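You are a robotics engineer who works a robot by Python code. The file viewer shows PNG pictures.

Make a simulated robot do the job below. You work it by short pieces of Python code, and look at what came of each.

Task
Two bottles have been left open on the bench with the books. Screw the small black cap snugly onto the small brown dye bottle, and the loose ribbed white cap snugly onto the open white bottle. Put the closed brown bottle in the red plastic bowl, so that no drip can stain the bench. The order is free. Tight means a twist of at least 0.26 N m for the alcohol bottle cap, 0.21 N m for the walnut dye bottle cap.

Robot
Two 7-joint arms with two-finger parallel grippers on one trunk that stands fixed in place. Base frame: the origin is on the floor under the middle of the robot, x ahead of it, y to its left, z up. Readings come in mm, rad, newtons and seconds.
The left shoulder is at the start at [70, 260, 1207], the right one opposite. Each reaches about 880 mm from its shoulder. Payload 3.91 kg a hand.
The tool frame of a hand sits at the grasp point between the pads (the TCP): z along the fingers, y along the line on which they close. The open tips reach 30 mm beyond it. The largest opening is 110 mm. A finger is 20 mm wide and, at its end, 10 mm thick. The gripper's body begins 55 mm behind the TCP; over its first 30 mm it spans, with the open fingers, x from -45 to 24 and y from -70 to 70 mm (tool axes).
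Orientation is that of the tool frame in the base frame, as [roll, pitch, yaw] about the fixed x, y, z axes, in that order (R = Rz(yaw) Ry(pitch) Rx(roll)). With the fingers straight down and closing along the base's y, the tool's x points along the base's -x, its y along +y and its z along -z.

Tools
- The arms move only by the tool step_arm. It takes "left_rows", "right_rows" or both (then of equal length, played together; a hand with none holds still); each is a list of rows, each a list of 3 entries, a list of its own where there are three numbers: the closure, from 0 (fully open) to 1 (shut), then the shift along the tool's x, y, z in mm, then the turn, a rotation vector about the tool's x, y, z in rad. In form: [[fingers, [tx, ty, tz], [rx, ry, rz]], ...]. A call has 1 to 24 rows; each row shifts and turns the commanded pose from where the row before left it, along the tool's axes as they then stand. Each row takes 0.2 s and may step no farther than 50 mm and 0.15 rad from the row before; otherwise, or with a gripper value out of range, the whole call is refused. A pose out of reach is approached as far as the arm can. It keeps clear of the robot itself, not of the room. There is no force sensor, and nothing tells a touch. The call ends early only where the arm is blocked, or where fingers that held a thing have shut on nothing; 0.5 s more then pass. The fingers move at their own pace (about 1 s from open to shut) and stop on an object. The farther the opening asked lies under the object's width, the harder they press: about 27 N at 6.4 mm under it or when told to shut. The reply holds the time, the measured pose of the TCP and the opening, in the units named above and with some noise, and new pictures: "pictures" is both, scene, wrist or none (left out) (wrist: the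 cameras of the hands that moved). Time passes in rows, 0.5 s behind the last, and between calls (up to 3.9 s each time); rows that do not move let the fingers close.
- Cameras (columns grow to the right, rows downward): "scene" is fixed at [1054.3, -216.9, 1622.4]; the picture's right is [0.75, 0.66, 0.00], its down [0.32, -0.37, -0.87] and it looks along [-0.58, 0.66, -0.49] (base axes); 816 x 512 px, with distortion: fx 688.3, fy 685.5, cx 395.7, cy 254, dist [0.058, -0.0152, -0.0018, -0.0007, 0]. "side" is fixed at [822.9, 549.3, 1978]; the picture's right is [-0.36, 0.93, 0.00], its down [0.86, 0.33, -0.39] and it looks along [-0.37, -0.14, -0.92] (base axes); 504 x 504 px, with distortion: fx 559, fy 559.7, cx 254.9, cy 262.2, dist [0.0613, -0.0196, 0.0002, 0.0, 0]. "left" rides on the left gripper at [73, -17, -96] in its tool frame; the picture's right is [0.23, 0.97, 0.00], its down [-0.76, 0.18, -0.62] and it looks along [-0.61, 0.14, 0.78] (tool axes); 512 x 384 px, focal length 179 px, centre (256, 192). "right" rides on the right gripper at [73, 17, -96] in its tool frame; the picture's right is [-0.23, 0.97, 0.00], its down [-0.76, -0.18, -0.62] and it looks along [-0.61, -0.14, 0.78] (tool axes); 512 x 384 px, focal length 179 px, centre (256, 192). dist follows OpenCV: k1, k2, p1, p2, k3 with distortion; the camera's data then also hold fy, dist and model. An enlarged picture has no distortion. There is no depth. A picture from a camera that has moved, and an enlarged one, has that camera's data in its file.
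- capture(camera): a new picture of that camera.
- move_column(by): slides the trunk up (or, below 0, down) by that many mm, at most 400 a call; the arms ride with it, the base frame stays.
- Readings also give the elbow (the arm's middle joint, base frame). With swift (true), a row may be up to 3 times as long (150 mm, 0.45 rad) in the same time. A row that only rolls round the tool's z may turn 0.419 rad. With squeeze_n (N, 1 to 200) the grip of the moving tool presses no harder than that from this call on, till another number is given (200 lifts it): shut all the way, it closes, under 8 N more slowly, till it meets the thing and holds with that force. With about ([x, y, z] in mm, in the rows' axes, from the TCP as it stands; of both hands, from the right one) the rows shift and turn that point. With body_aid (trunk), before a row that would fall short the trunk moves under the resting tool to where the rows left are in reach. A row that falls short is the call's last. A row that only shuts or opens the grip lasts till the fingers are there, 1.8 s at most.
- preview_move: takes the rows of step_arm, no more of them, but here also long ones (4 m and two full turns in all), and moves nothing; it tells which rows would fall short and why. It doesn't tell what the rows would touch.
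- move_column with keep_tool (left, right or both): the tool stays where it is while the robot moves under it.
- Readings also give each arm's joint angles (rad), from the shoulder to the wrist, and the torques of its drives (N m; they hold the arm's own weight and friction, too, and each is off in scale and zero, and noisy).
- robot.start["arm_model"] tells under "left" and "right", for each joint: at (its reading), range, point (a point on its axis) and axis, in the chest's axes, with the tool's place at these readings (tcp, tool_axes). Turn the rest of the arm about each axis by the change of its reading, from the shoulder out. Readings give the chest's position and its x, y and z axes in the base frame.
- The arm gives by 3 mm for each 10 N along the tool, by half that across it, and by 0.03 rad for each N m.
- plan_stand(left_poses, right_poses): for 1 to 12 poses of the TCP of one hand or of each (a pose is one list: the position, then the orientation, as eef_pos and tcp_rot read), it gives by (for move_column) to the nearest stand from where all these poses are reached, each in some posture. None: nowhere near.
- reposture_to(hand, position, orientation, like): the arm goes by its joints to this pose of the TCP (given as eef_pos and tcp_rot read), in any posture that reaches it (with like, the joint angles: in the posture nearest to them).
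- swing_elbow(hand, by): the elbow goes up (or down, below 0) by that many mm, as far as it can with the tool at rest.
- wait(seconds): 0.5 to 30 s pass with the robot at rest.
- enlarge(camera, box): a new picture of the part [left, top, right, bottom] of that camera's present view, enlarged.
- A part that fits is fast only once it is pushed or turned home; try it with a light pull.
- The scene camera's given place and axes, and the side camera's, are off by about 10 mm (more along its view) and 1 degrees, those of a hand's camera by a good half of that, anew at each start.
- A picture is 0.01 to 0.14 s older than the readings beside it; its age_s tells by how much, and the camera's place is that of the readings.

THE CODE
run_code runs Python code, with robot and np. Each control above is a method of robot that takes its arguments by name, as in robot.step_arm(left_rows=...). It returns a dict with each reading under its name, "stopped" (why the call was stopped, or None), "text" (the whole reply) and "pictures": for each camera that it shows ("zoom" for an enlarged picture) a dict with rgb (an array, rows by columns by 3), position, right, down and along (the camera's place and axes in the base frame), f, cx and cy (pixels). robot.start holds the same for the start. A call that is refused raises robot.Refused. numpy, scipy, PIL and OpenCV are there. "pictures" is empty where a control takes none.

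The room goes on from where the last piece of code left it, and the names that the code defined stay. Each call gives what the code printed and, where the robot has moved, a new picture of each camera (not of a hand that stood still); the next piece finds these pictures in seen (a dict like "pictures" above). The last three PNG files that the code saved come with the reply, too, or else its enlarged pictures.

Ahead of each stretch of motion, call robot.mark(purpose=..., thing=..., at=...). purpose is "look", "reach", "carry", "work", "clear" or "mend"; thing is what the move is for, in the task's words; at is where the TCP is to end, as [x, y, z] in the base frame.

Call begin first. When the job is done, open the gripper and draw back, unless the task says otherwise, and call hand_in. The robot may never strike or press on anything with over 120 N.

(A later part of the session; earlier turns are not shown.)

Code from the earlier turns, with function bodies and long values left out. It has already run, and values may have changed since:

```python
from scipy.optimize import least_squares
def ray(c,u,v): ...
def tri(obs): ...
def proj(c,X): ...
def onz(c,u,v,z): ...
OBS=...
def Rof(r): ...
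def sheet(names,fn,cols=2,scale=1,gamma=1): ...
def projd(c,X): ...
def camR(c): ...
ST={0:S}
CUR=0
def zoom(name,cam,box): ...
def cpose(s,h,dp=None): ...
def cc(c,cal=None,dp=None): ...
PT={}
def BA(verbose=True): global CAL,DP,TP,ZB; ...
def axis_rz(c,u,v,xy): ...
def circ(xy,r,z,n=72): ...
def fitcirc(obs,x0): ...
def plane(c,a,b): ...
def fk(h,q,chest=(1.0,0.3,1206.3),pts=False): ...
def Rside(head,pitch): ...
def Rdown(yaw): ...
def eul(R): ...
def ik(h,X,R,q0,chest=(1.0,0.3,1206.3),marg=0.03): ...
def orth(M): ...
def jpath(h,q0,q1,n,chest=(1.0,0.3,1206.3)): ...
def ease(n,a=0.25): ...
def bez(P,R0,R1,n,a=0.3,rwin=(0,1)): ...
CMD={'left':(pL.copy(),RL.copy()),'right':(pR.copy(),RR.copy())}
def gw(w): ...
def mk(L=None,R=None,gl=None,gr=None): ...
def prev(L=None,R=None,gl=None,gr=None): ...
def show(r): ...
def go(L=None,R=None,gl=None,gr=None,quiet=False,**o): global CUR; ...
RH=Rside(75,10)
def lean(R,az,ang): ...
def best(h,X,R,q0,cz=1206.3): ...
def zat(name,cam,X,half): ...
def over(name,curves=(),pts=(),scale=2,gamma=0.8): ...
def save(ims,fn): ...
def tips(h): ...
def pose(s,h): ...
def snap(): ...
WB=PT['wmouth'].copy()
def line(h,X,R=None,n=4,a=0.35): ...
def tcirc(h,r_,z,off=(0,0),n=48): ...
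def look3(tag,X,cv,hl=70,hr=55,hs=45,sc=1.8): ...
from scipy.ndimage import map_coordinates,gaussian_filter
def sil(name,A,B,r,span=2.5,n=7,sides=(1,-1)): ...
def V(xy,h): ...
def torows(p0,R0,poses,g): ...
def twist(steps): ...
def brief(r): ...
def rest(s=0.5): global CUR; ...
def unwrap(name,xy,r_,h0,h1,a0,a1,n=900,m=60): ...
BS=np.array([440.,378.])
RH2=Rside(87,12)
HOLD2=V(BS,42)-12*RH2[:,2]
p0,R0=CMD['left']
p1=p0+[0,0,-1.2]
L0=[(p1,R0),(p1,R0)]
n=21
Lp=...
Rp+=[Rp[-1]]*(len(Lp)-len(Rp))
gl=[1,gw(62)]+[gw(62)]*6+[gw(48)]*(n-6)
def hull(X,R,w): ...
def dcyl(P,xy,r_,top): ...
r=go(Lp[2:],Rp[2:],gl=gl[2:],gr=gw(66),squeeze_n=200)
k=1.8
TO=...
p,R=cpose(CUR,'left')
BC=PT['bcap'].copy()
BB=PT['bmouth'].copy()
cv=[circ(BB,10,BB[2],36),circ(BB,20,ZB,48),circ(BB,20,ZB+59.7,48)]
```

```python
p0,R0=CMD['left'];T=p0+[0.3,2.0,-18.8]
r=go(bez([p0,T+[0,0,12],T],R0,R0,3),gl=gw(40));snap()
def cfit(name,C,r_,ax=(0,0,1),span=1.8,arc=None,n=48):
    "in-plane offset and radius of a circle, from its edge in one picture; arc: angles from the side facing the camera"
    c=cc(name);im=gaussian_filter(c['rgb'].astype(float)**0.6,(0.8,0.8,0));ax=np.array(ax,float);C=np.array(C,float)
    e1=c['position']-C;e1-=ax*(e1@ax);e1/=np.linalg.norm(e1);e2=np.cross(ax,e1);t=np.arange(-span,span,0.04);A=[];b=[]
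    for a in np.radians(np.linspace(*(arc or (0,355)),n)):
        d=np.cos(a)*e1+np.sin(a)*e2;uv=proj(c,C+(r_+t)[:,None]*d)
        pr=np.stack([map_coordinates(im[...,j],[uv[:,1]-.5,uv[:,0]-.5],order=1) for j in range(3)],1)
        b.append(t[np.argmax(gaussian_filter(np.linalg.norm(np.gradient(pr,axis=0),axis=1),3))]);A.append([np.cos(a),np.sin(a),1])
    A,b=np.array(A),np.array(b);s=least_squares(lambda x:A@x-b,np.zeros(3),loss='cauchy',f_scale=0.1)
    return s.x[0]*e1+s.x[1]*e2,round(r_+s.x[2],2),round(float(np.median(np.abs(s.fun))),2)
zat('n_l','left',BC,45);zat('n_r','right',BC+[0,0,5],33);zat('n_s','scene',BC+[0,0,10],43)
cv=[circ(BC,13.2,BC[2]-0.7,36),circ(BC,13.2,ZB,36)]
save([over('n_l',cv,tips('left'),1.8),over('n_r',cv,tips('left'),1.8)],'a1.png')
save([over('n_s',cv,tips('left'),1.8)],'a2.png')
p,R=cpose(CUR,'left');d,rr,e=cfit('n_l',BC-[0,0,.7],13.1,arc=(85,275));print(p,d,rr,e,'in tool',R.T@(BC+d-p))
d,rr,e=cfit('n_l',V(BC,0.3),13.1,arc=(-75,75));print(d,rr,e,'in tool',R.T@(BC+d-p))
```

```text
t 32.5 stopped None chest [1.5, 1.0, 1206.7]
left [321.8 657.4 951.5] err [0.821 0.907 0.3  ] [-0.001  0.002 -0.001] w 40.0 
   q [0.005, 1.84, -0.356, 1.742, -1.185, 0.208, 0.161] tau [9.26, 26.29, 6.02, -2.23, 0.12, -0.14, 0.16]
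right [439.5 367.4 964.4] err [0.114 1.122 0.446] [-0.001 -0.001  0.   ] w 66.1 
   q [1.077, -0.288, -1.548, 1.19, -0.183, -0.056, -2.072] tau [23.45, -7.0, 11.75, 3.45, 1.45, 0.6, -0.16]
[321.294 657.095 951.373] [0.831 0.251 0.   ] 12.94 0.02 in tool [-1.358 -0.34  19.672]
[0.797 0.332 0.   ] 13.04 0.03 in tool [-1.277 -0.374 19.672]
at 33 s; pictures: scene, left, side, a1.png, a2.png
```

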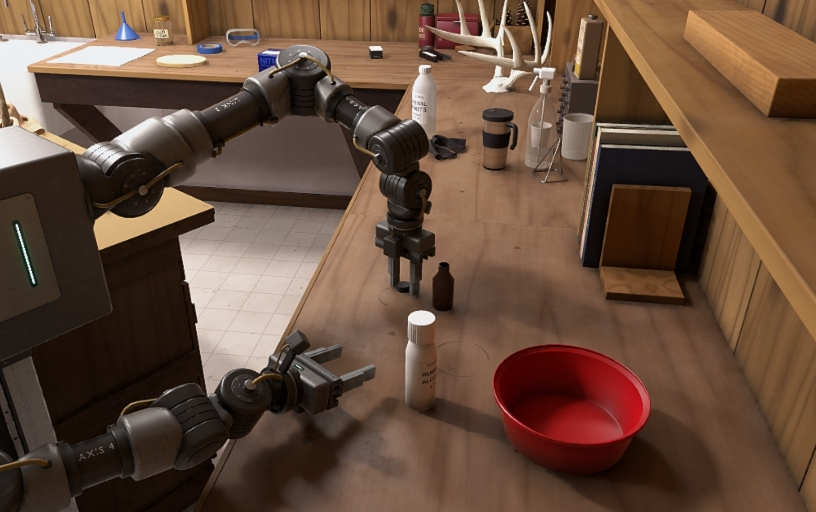

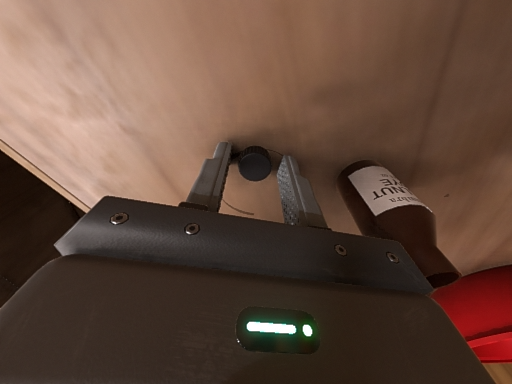

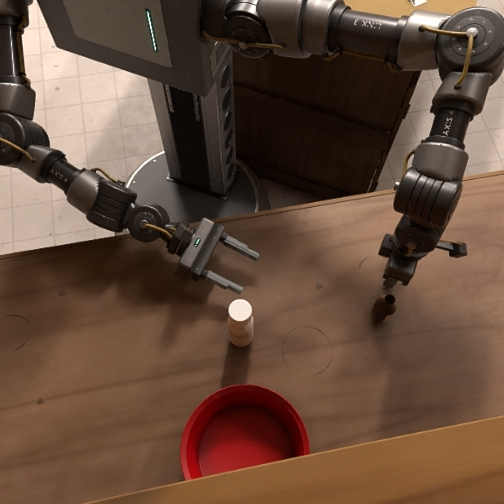

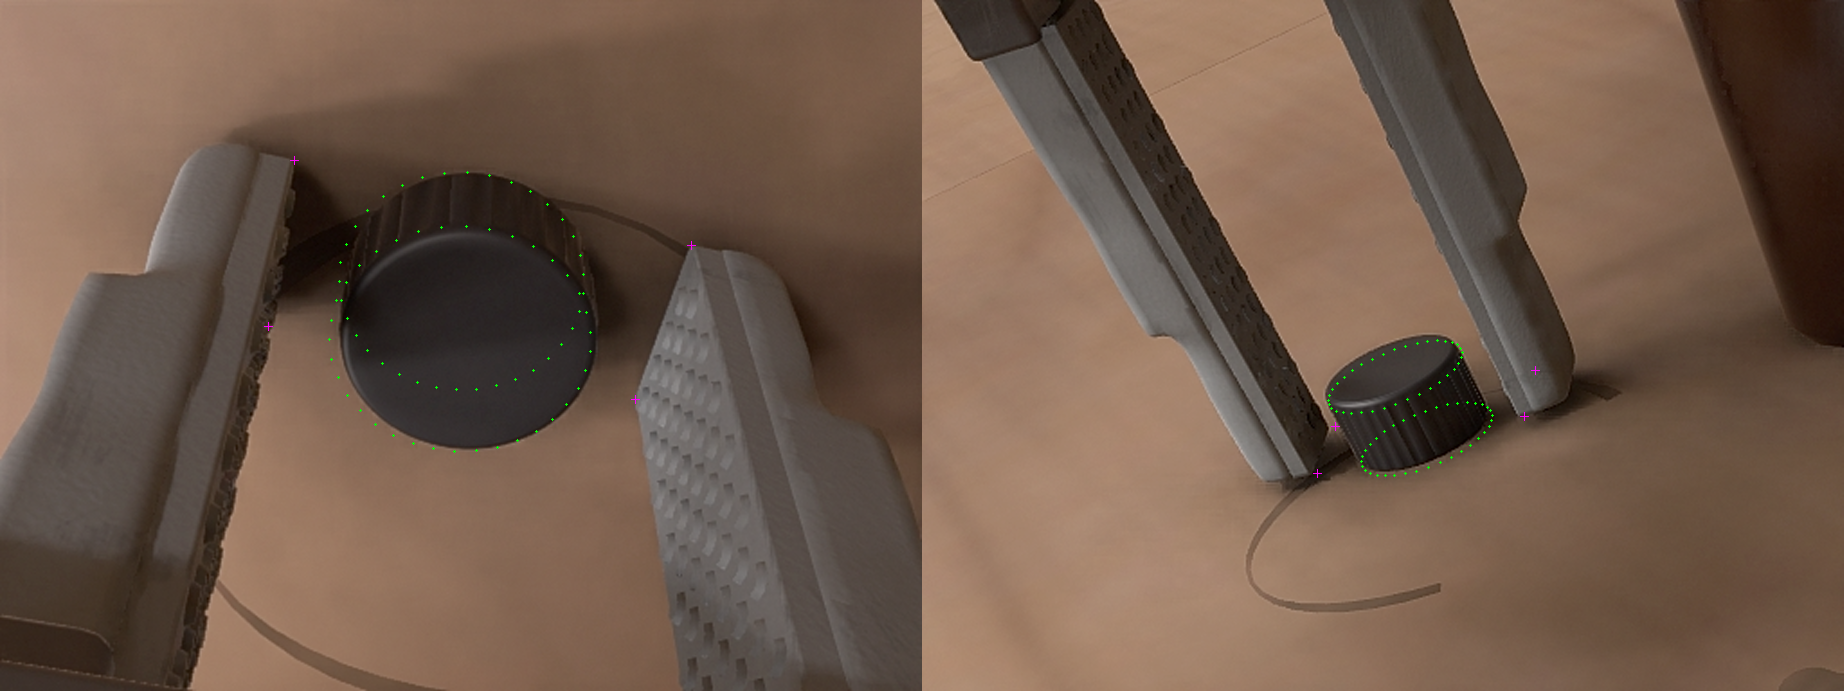

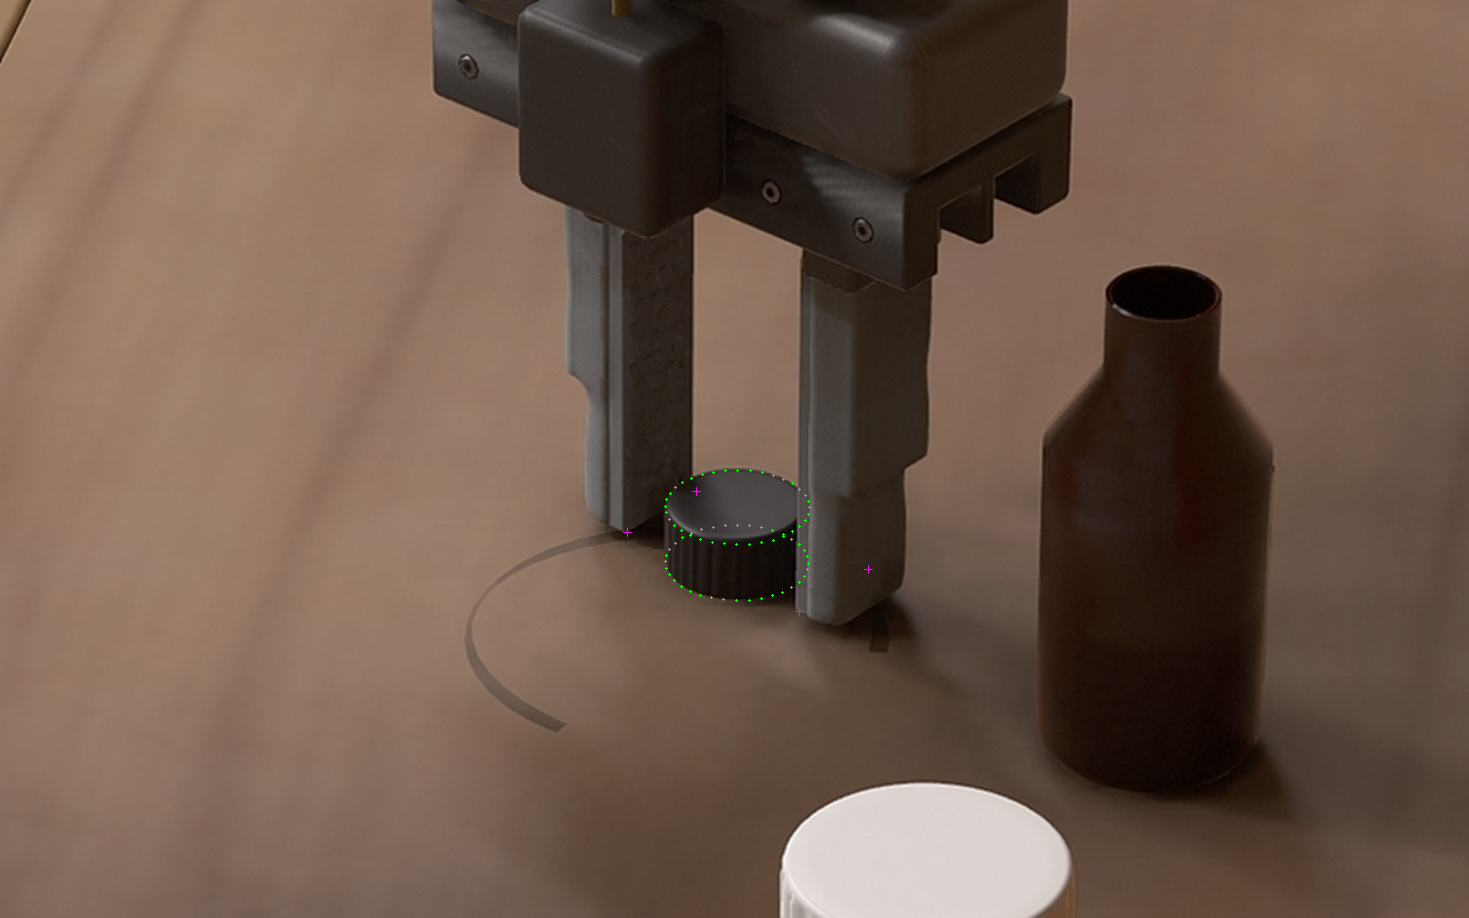

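```python
p0,R0=CMD['left'];T=p0+[-0.2,-1.2,-0.3]
r=go([(T,R0),(T,R0)],gl=[gw(40),1.0]);snap()
zat('o_l','left',BC,45);zat('o_r','right',BC+[0,0,5],33);zat('o_s','scene',BC+[0,0,10],43)
p,R=cpose(CUR,'left')
d,rr,e=cfit('o_l',V(BC,0.3),13.1,arc=(-60,60));print(p,d,rr,e,'in tool',R.T@(BC+d-p))
cv=[tcirc('left',13.05,20,n=36),tcirc('left',13.05,31.8,n=36)]
save([over('o_l',cv,tips('left'),1.8),over('o_r',cv,tips('left'),1.8)],'a1.png')
save([over('o_s',cv,tips('left'),1.8)],'a2.png')
```

```text
t 33.4 stopped None chest [1.5, 1.0, 1206.7]
left [319.5 655.9 951.5] err [-1.279  0.607  0.6  ] [-0.001  0.002 -0.001] w 25.3 
   q [0.007, 1.84, -0.356, 1.747, -1.185, 0.204, 0.164] tau [8.76, 25.7, 6.61, -2.91, -0.03, -0.05, 0.06]
right [439.5 367.5 964.4] err [0.114 1.222 0.446] [-0.001 -0.001  0.   ] w 66.1 
   q [1.077, -0.288, -1.548, 1.19, -0.183, -0.056, -2.072] tau [23.5, -6.54, 11.93, 3.56, 1.47, 0.59, -0.15]
[319.944 655.845 950.923] [-0.186  0.692  0.   ] 12.82 0.02 in tool [ 0.333 -0.009 19.219]
at 33 s; pictures: scene, left, side, a1.png, a2.png
```

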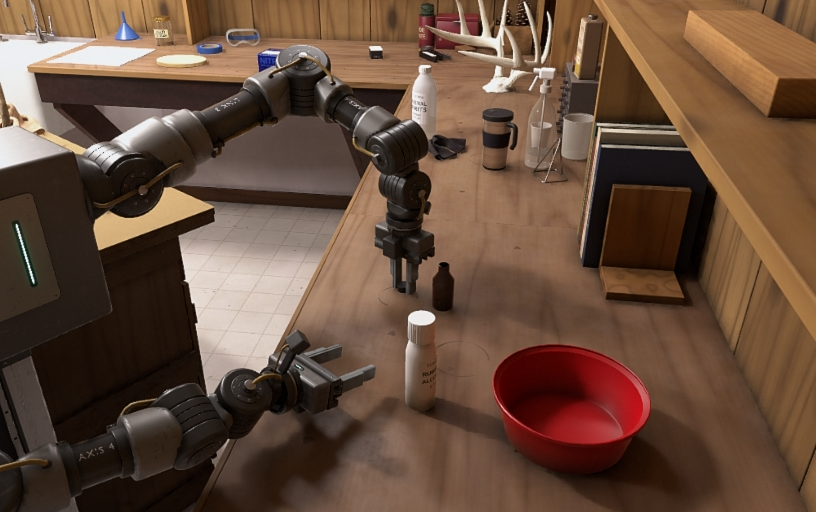

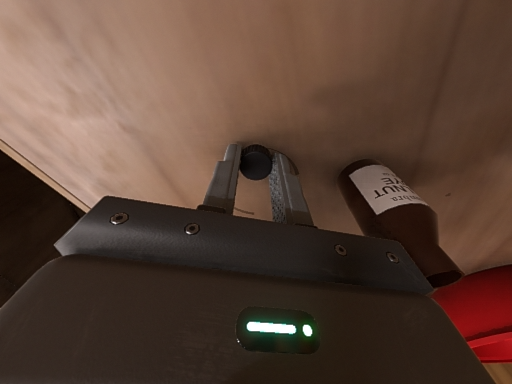

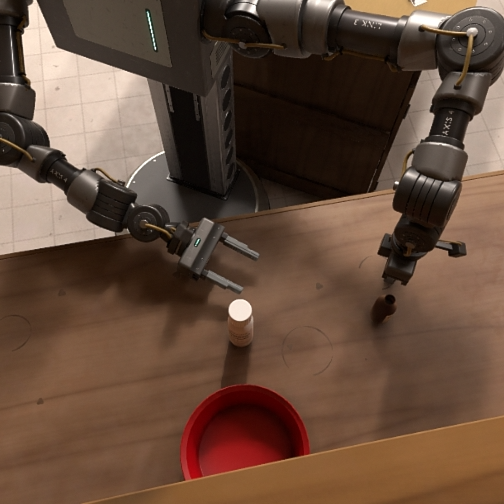

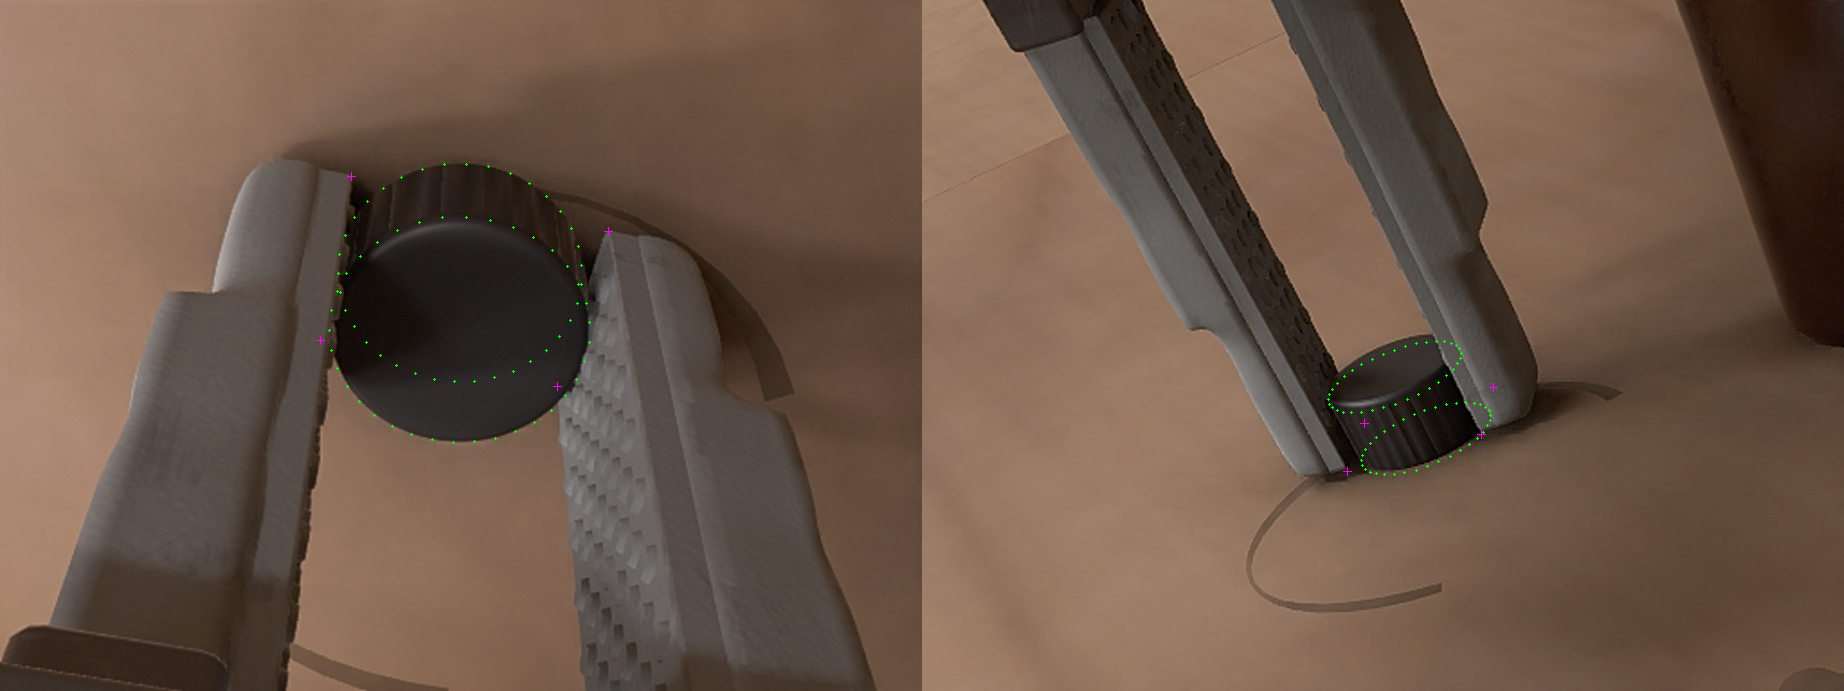

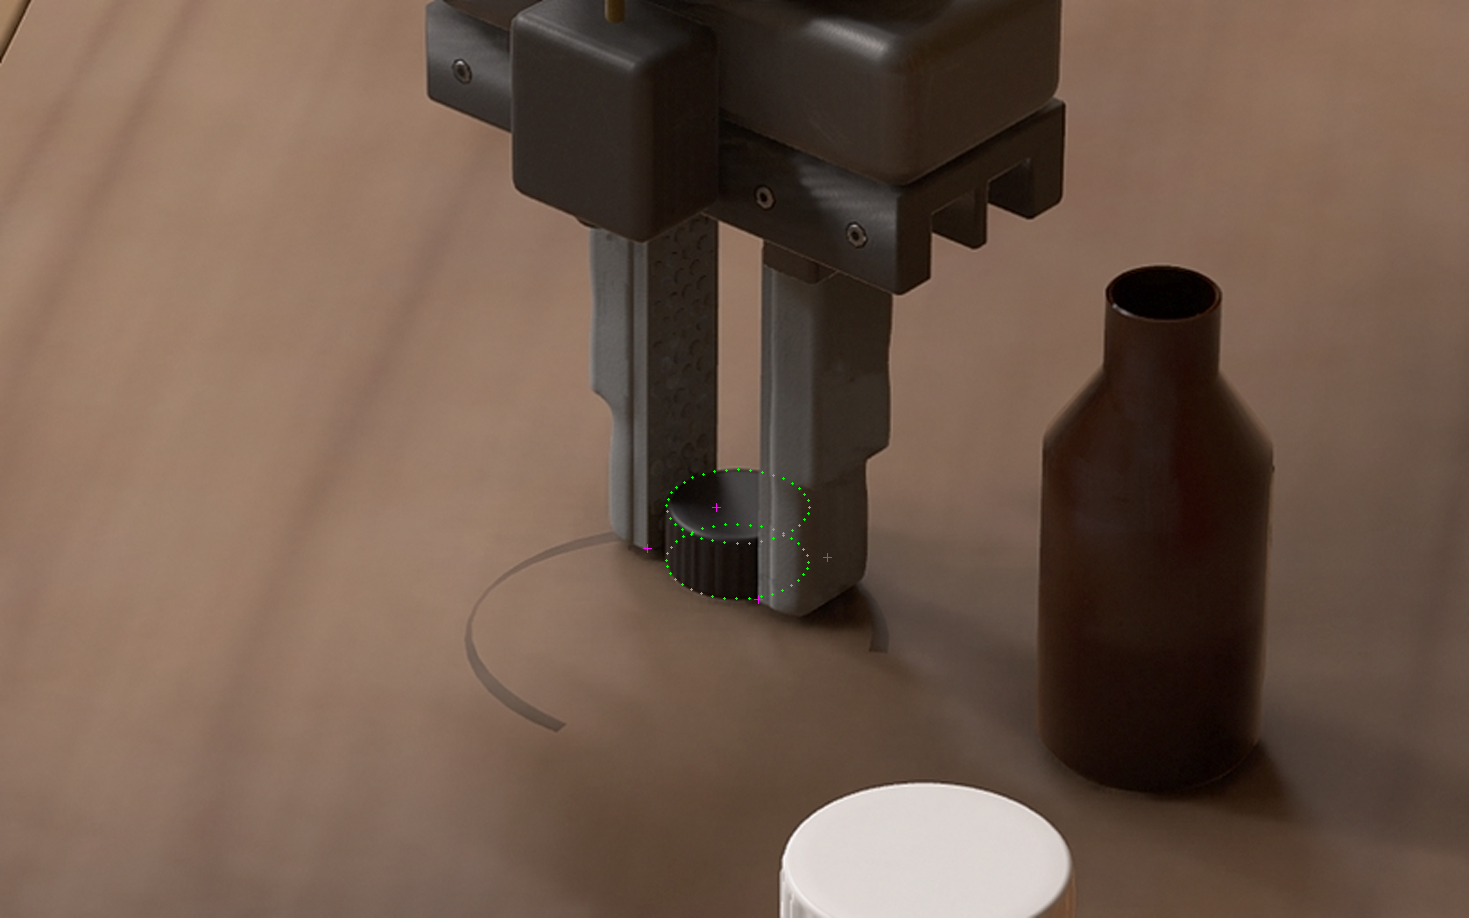

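```python
p0,R0=CMD['left']
Lp=bez([p0,[p0[0],p0[1],1050],[350,657,1085],[*BB[:2],1080],[*BB[:2],1047]],R0,Rdown(110),11,rwin=(0.2,0.95))
for X,R in Lp: print(X,dcyl(np.vstack([hull(X,R,26),X+circ((0,0),13,32,16)@R.T]),BB,12,1009.5))
prev(Lp)
robot.mark(purpose='carry',thing='small black cap',at=[float(a) for a in (*BB[:2],1033)])
r=go(Lp);snap()
def lookB(t,xy,hl=50,hr=33):
    zat(t+'_l','left',V(xy,80),hl);zat(t+'_r','right',V(xy,80),hr);zat(t+'_s','scene',V(xy,75),43)
    cv=[tcirc('left',13.05,20,n=36),tcirc('left',13.05,31.8,n=36),circ(xy,10,ZB+90,30),circ(xy,20,ZB,48)]
    save([over(t+'_l',cv,tips('left'),1.8,0.65),over(t+'_r',cv,tips('left'),1.8,0.65)],'a1.png')
    save([over(t+'_s',cv,tips('left'),1.8,0.65)],'a2.png')
lookB('p',BB)
p,R=cpose(CUR,'left');print('cap',p+R[:,2]*28,'mouth',BB)
for nm in ['p_s','p_r']: print(nm,'neck',sil(nm,V(BB,77),V(BB,84),9.9,span=2))
print('body l',sil('p_l',V(BB,8),V(BB,45),19.9,span=3))
```

```text
[320.796 655.294 954.655] 31
[321.052 655.309 965.915] 32
[322.316 655.377 984.643] 42
[ 326.175  655.568 1009.105] 47
[ 333.783  655.909 1032.645] 39
[ 347.067  656.444 1053.43 ] 29
[ 367.252  657.161 1067.396] 28
[ 391.595  657.917 1069.58 ] 28
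[ 407.794  658.362 1060.753] 19
[ 412.625  658.484 1050.737] 9
[ 412.943  658.492 1047.   ] 6
left_rows 11 max step 24.8 0.06
every row is in reach
t 36.1 stopped None chest [0.2, 0.6, 1206.5]
left [ 412.7  659.5 1049.6] err [-0.243  1.008  2.6  ] [-0.     0.    -0.003] w 25.3 
   q [-0.447, 2.126, 0.04, 1.482, -1.143, 0.534, 0.517] tau [14.42, 21.03, 5.54, -5.02, 0.04, -0.04, 0.06]
right [439.6 367.4 964.4] err [0.214 1.122 0.446] [-0.001 -0.001 -0.001] w 66.1 
   q [1.079, -0.288, -1.546, 1.192, -0.185, -0.058, -2.07] tau [23.48, -6.58, 11.86, 3.4, 1.47, 0.59, -0.16]
cap [ 412.555  659.522 1020.197] mouth [ 412.943  658.492 1009.189]
p_s neck (array([ 0.806,  0.592, -0.   ]), np.float64(-0.1250000000000001), np.float64(9.875000000000002), array([0.035, 0.035]))
p_r neck (array([ 0.995,  0.103, -0.   ]), np.float64(0.10000000000000009), np.float64(9.900000000000002), array([0.023, 0.042]))
body l (array([-0.847, -0.531,  0.   ]), np.float64(-0.09999999999999964), np.float64(19.24999999999999), array([0.354, 1.373]))
at 36 s; pictures: scene, left, side, a1.png, a2.png
```

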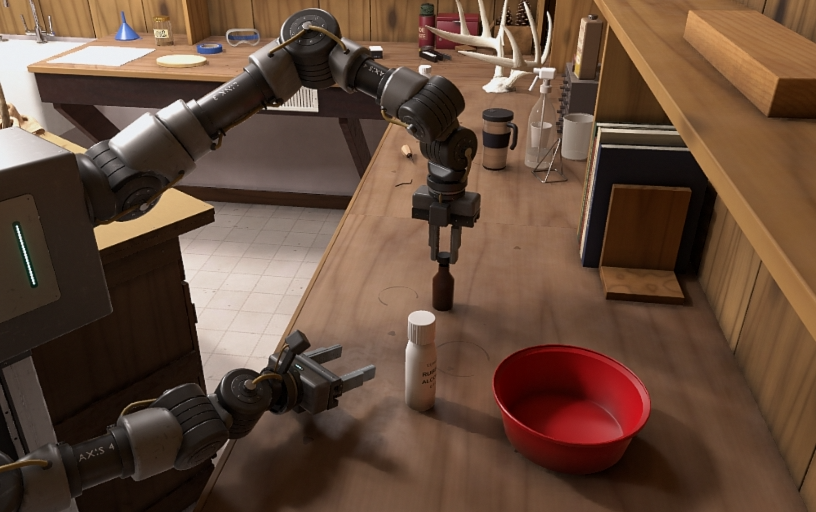

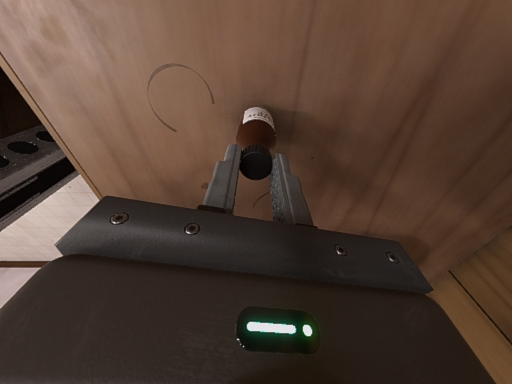

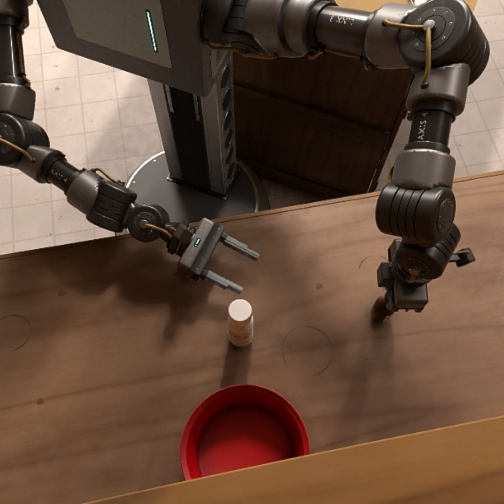

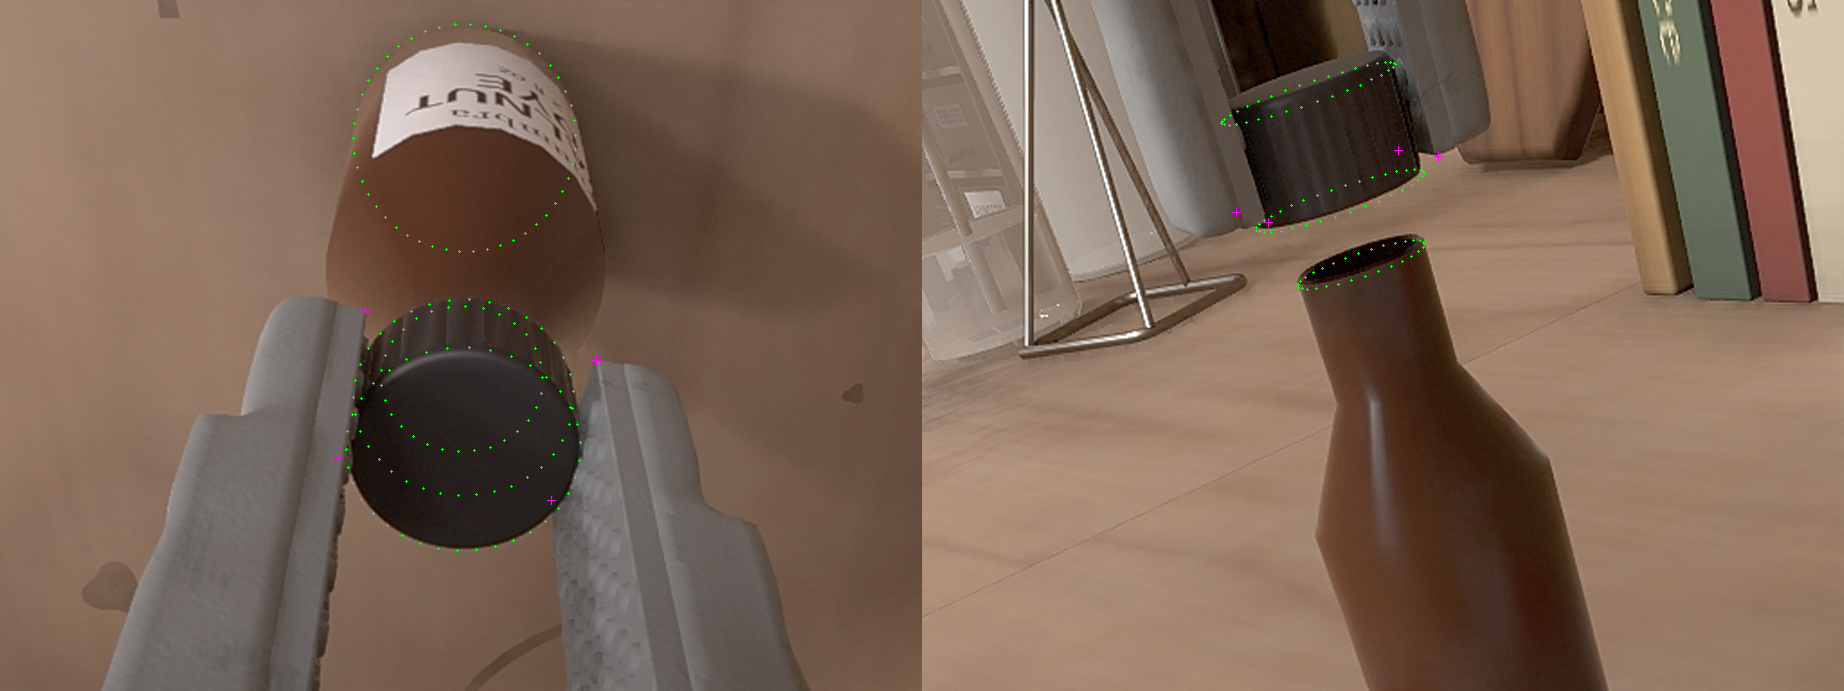

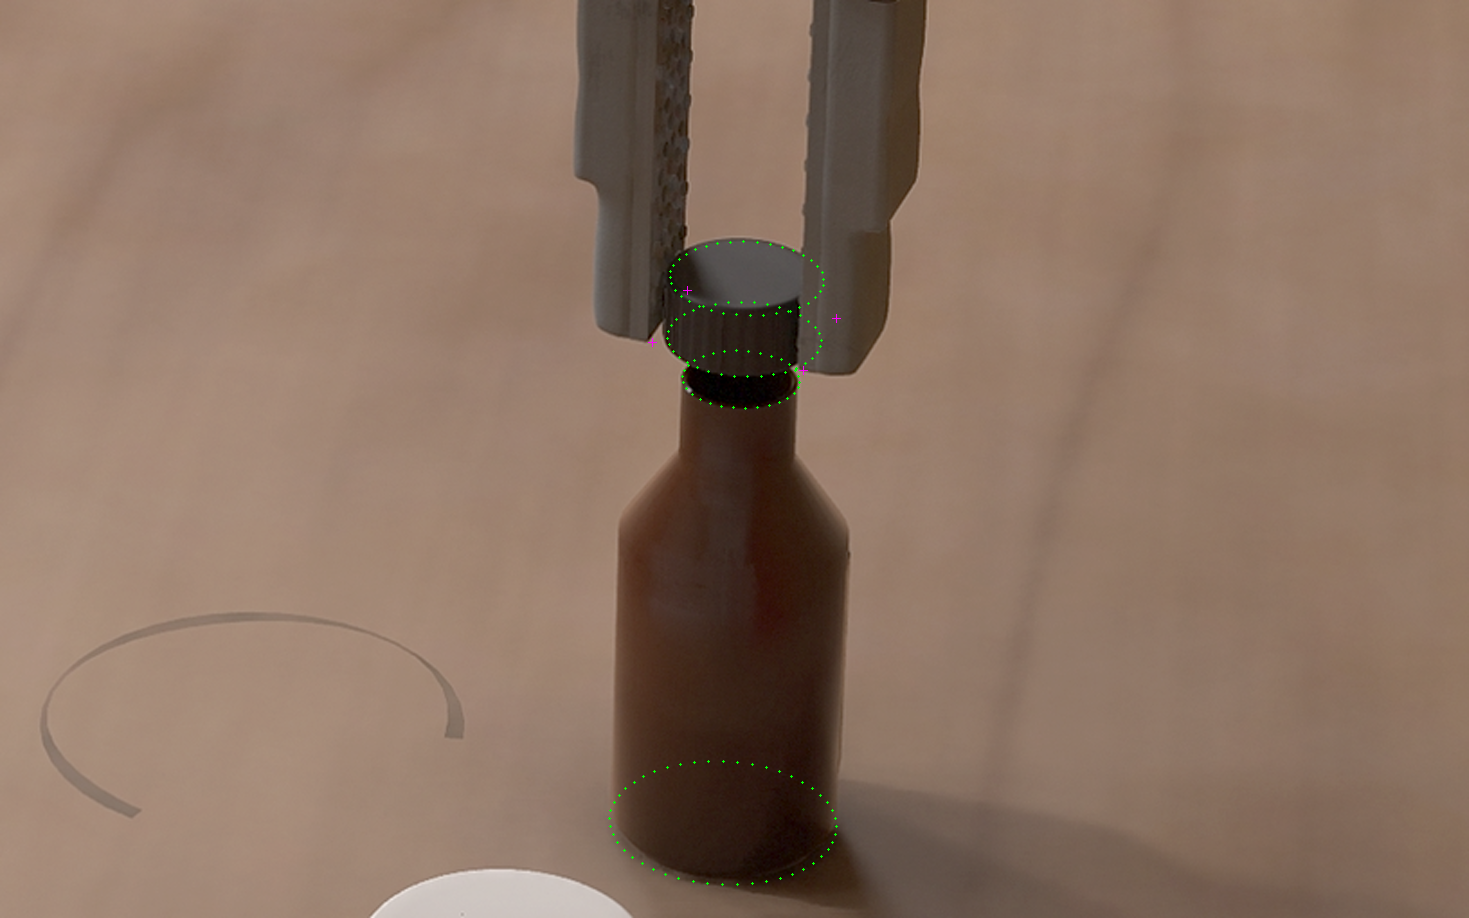

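```python
p0,R0=CMD['left'];XB=BB[:2]+[0.2,-0.4]
r=go(bez([p0,[*XB,1043],[*XB,1033]],R0,R0,4));snap()
lookB('q',BB)
for s in range(CUR-1,CUR+1): print(fk('left',ST[s]['left_joint angles'],np.array(ST[s]['chest position']))[0],cpose(s,'left')[0])
for nm in ['p_s','q_s','q_r']: print(nm,'body',sil(nm,V(BB,45),V(BB,57),19.9,span=2))
```

```text
t 37.3 stopped None chest [0.1, 0.7, 1206.5]
left [ 412.3  657.5 1033.6] err [-0.843 -0.592  0.6  ] [ 0.002  0.001 -0.003] w 25.3 
   q [-0.466, 2.108, 0.047, 1.497, -1.122, 0.506, 0.532] tau [15.25, 21.91, 5.55, -4.94, -0.07, -0.03, 0.11]
right [439.5 367.5 964.4] err [0.114 1.222 0.446] [-0.001 -0.001  0.   ] w 66.1 
   q [1.079, -0.288, -1.546, 1.192, -0.185, -0.058, -2.07] tau [23.21, -6.7, 11.89, 3.52, 1.47, 0.58, -0.16]
[ 412.112  659.366 1050.179] [ 412.566  659.526 1048.197]
[ 412.324  658.164 1036.509] [ 412.083  658.117 1033.724]
p_s body (array([ 0.806,  0.592, -0.   ]), np.float64(0.02499999999999991), np.float64(19.925), array([0.144, 0.036]))
q_s body (array([ 0.806,  0.592, -0.   ]), np.float64(-1.4250000000000012), np.float64(19.975), array([0.032, 0.027]))
q_r body (array([ 0.995,  0.102, -0.   ]), np.float64(-1.5750000000000015), np.float64(19.875), array([0.032, 0.073]))
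at 37 s; pictures: scene, left, side, a1.png, a2.png
```

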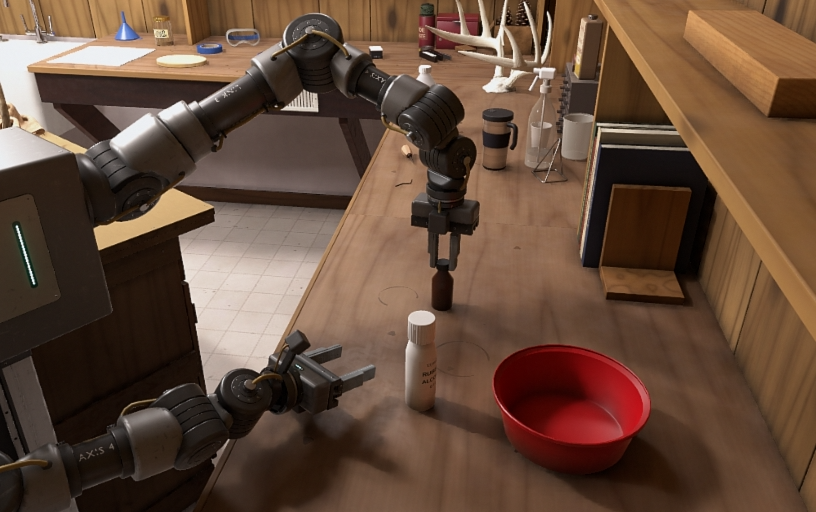

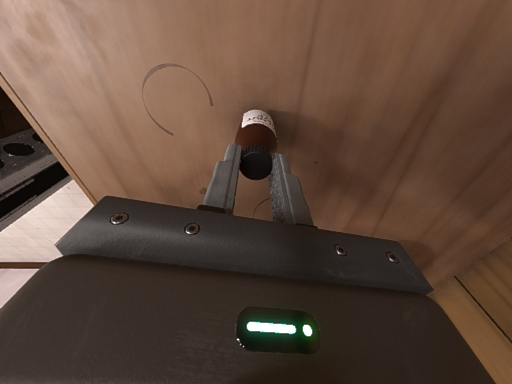

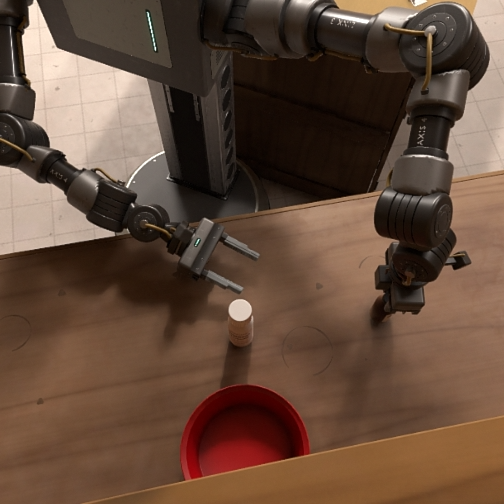

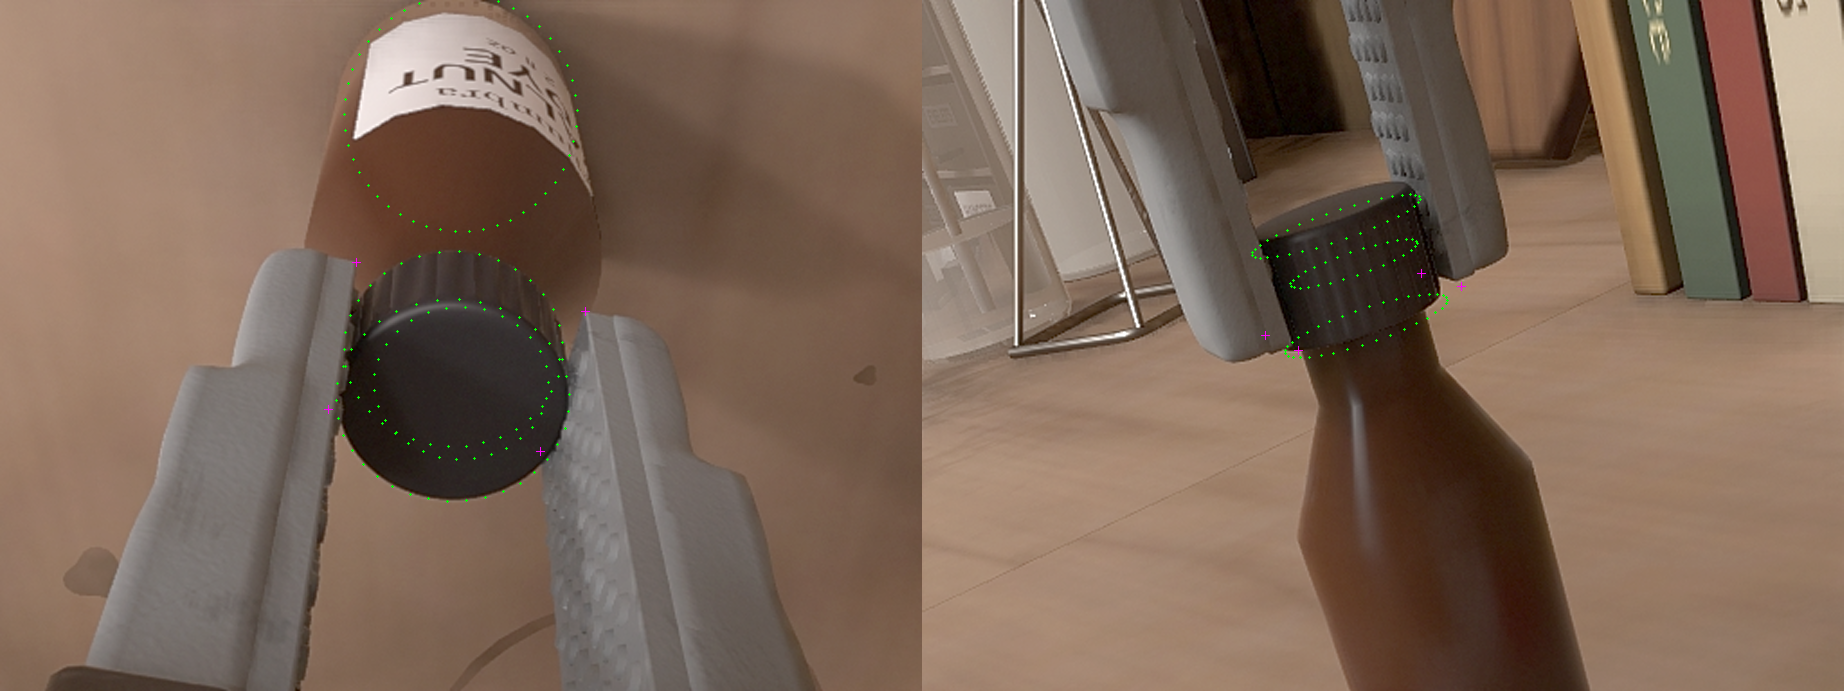

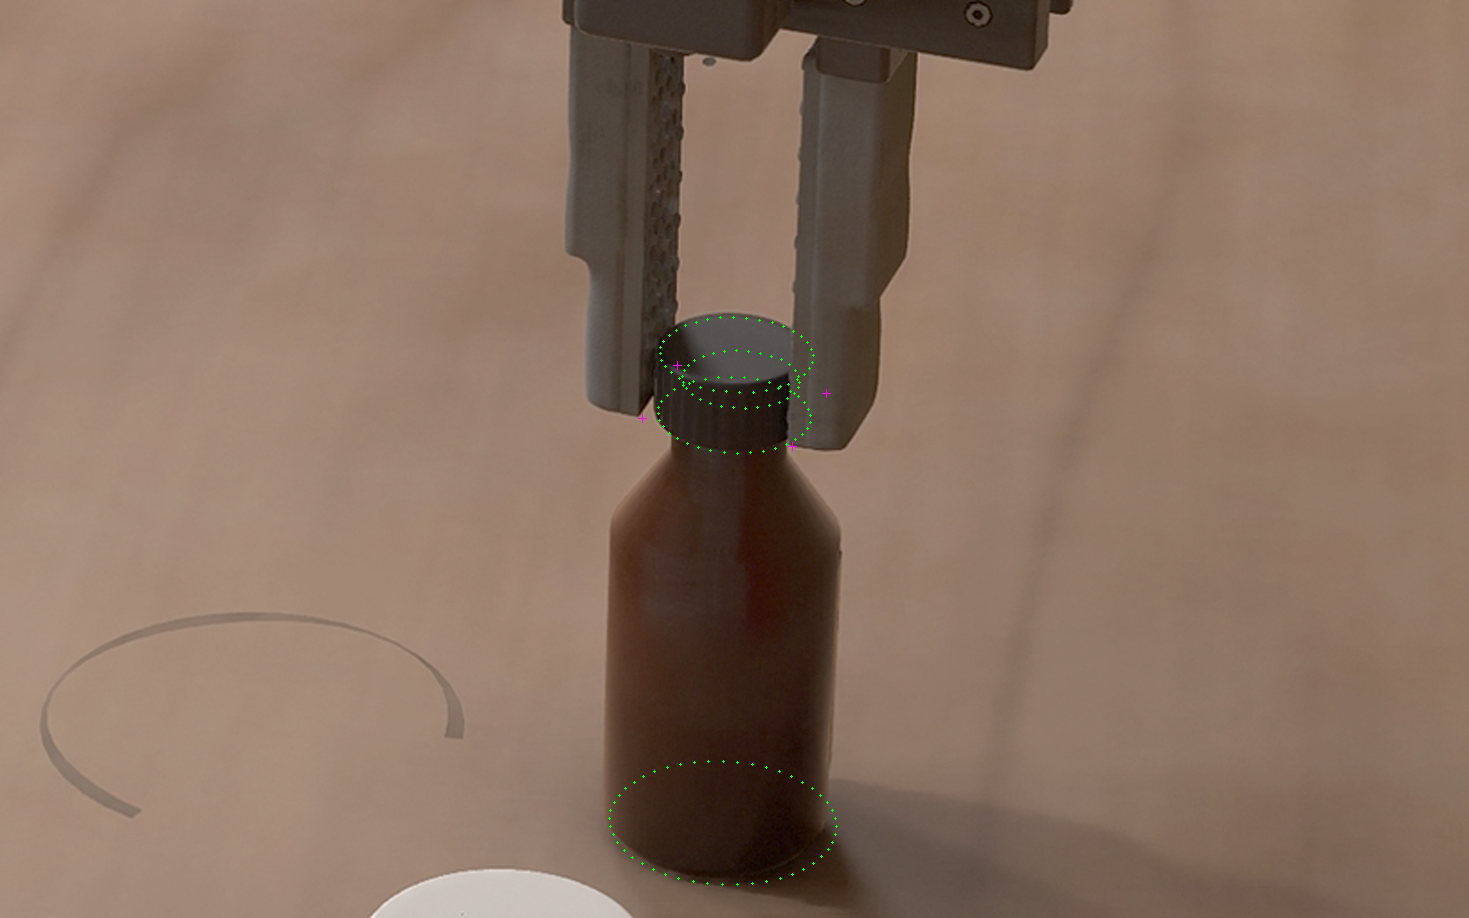

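```python
robot.mark(purpose='work',thing='small black cap',at=[float(a) for a in (*XB,1032)])
r=go(twist([(0.05,2.2),(0.14,1.0),0.3,0.35,0.35,0.35,0.35,0.3]));snap()
lookB('r',BB,hl=60)
print(fk('left',r['left_joint angles'],np.array(r['chest position']))[0],cpose(CUR,'left')[0])
for nm in ['r_s','r_r']: print(nm,'body',sil(nm,V(BB,45),V(BB,57),19.9,span=4))
```

```text
t 39.3 stopped None chest [0.3, 0.6, 1205.1]
left [ 411.6  657.6 1033.7] err [-1.543 -0.492  3.9  ] [-0.003 -0.002  0.001] w 25.3 
   q [-0.478, 2.318, -0.311, 1.569, -0.641, 0.651, -1.436] tau [12.83, 18.38, 3.66, -4.99, 0.4, -0.09, 0.02]
right [439.  367.  964.8] err [-0.386  0.722  0.846] [-0.002 -0.001  0.   ] w 66.1 
   q [1.079, -0.288, -1.546, 1.192, -0.185, -0.058, -2.07] tau [23.64, -6.75, 11.75, 3.54, 1.47, 0.54, -0.17]
[ 412.683  658.37  1033.231] [ 412.223  657.796 1033.013]
r_s body (array([ 0.806,  0.592, -0.   ]), np.float64(-1.2249999999999956), np.float64(19.874999999999986), array([1.173, 0.023]))
r_r body (array([ 0.995,  0.101, -0.   ]), np.float64(-0.5999999999999979), np.float64(20.099999999999984), array([0.164, 0.069]))
at 39 s; pictures: scene, left, side, a1.png, a2.png
```

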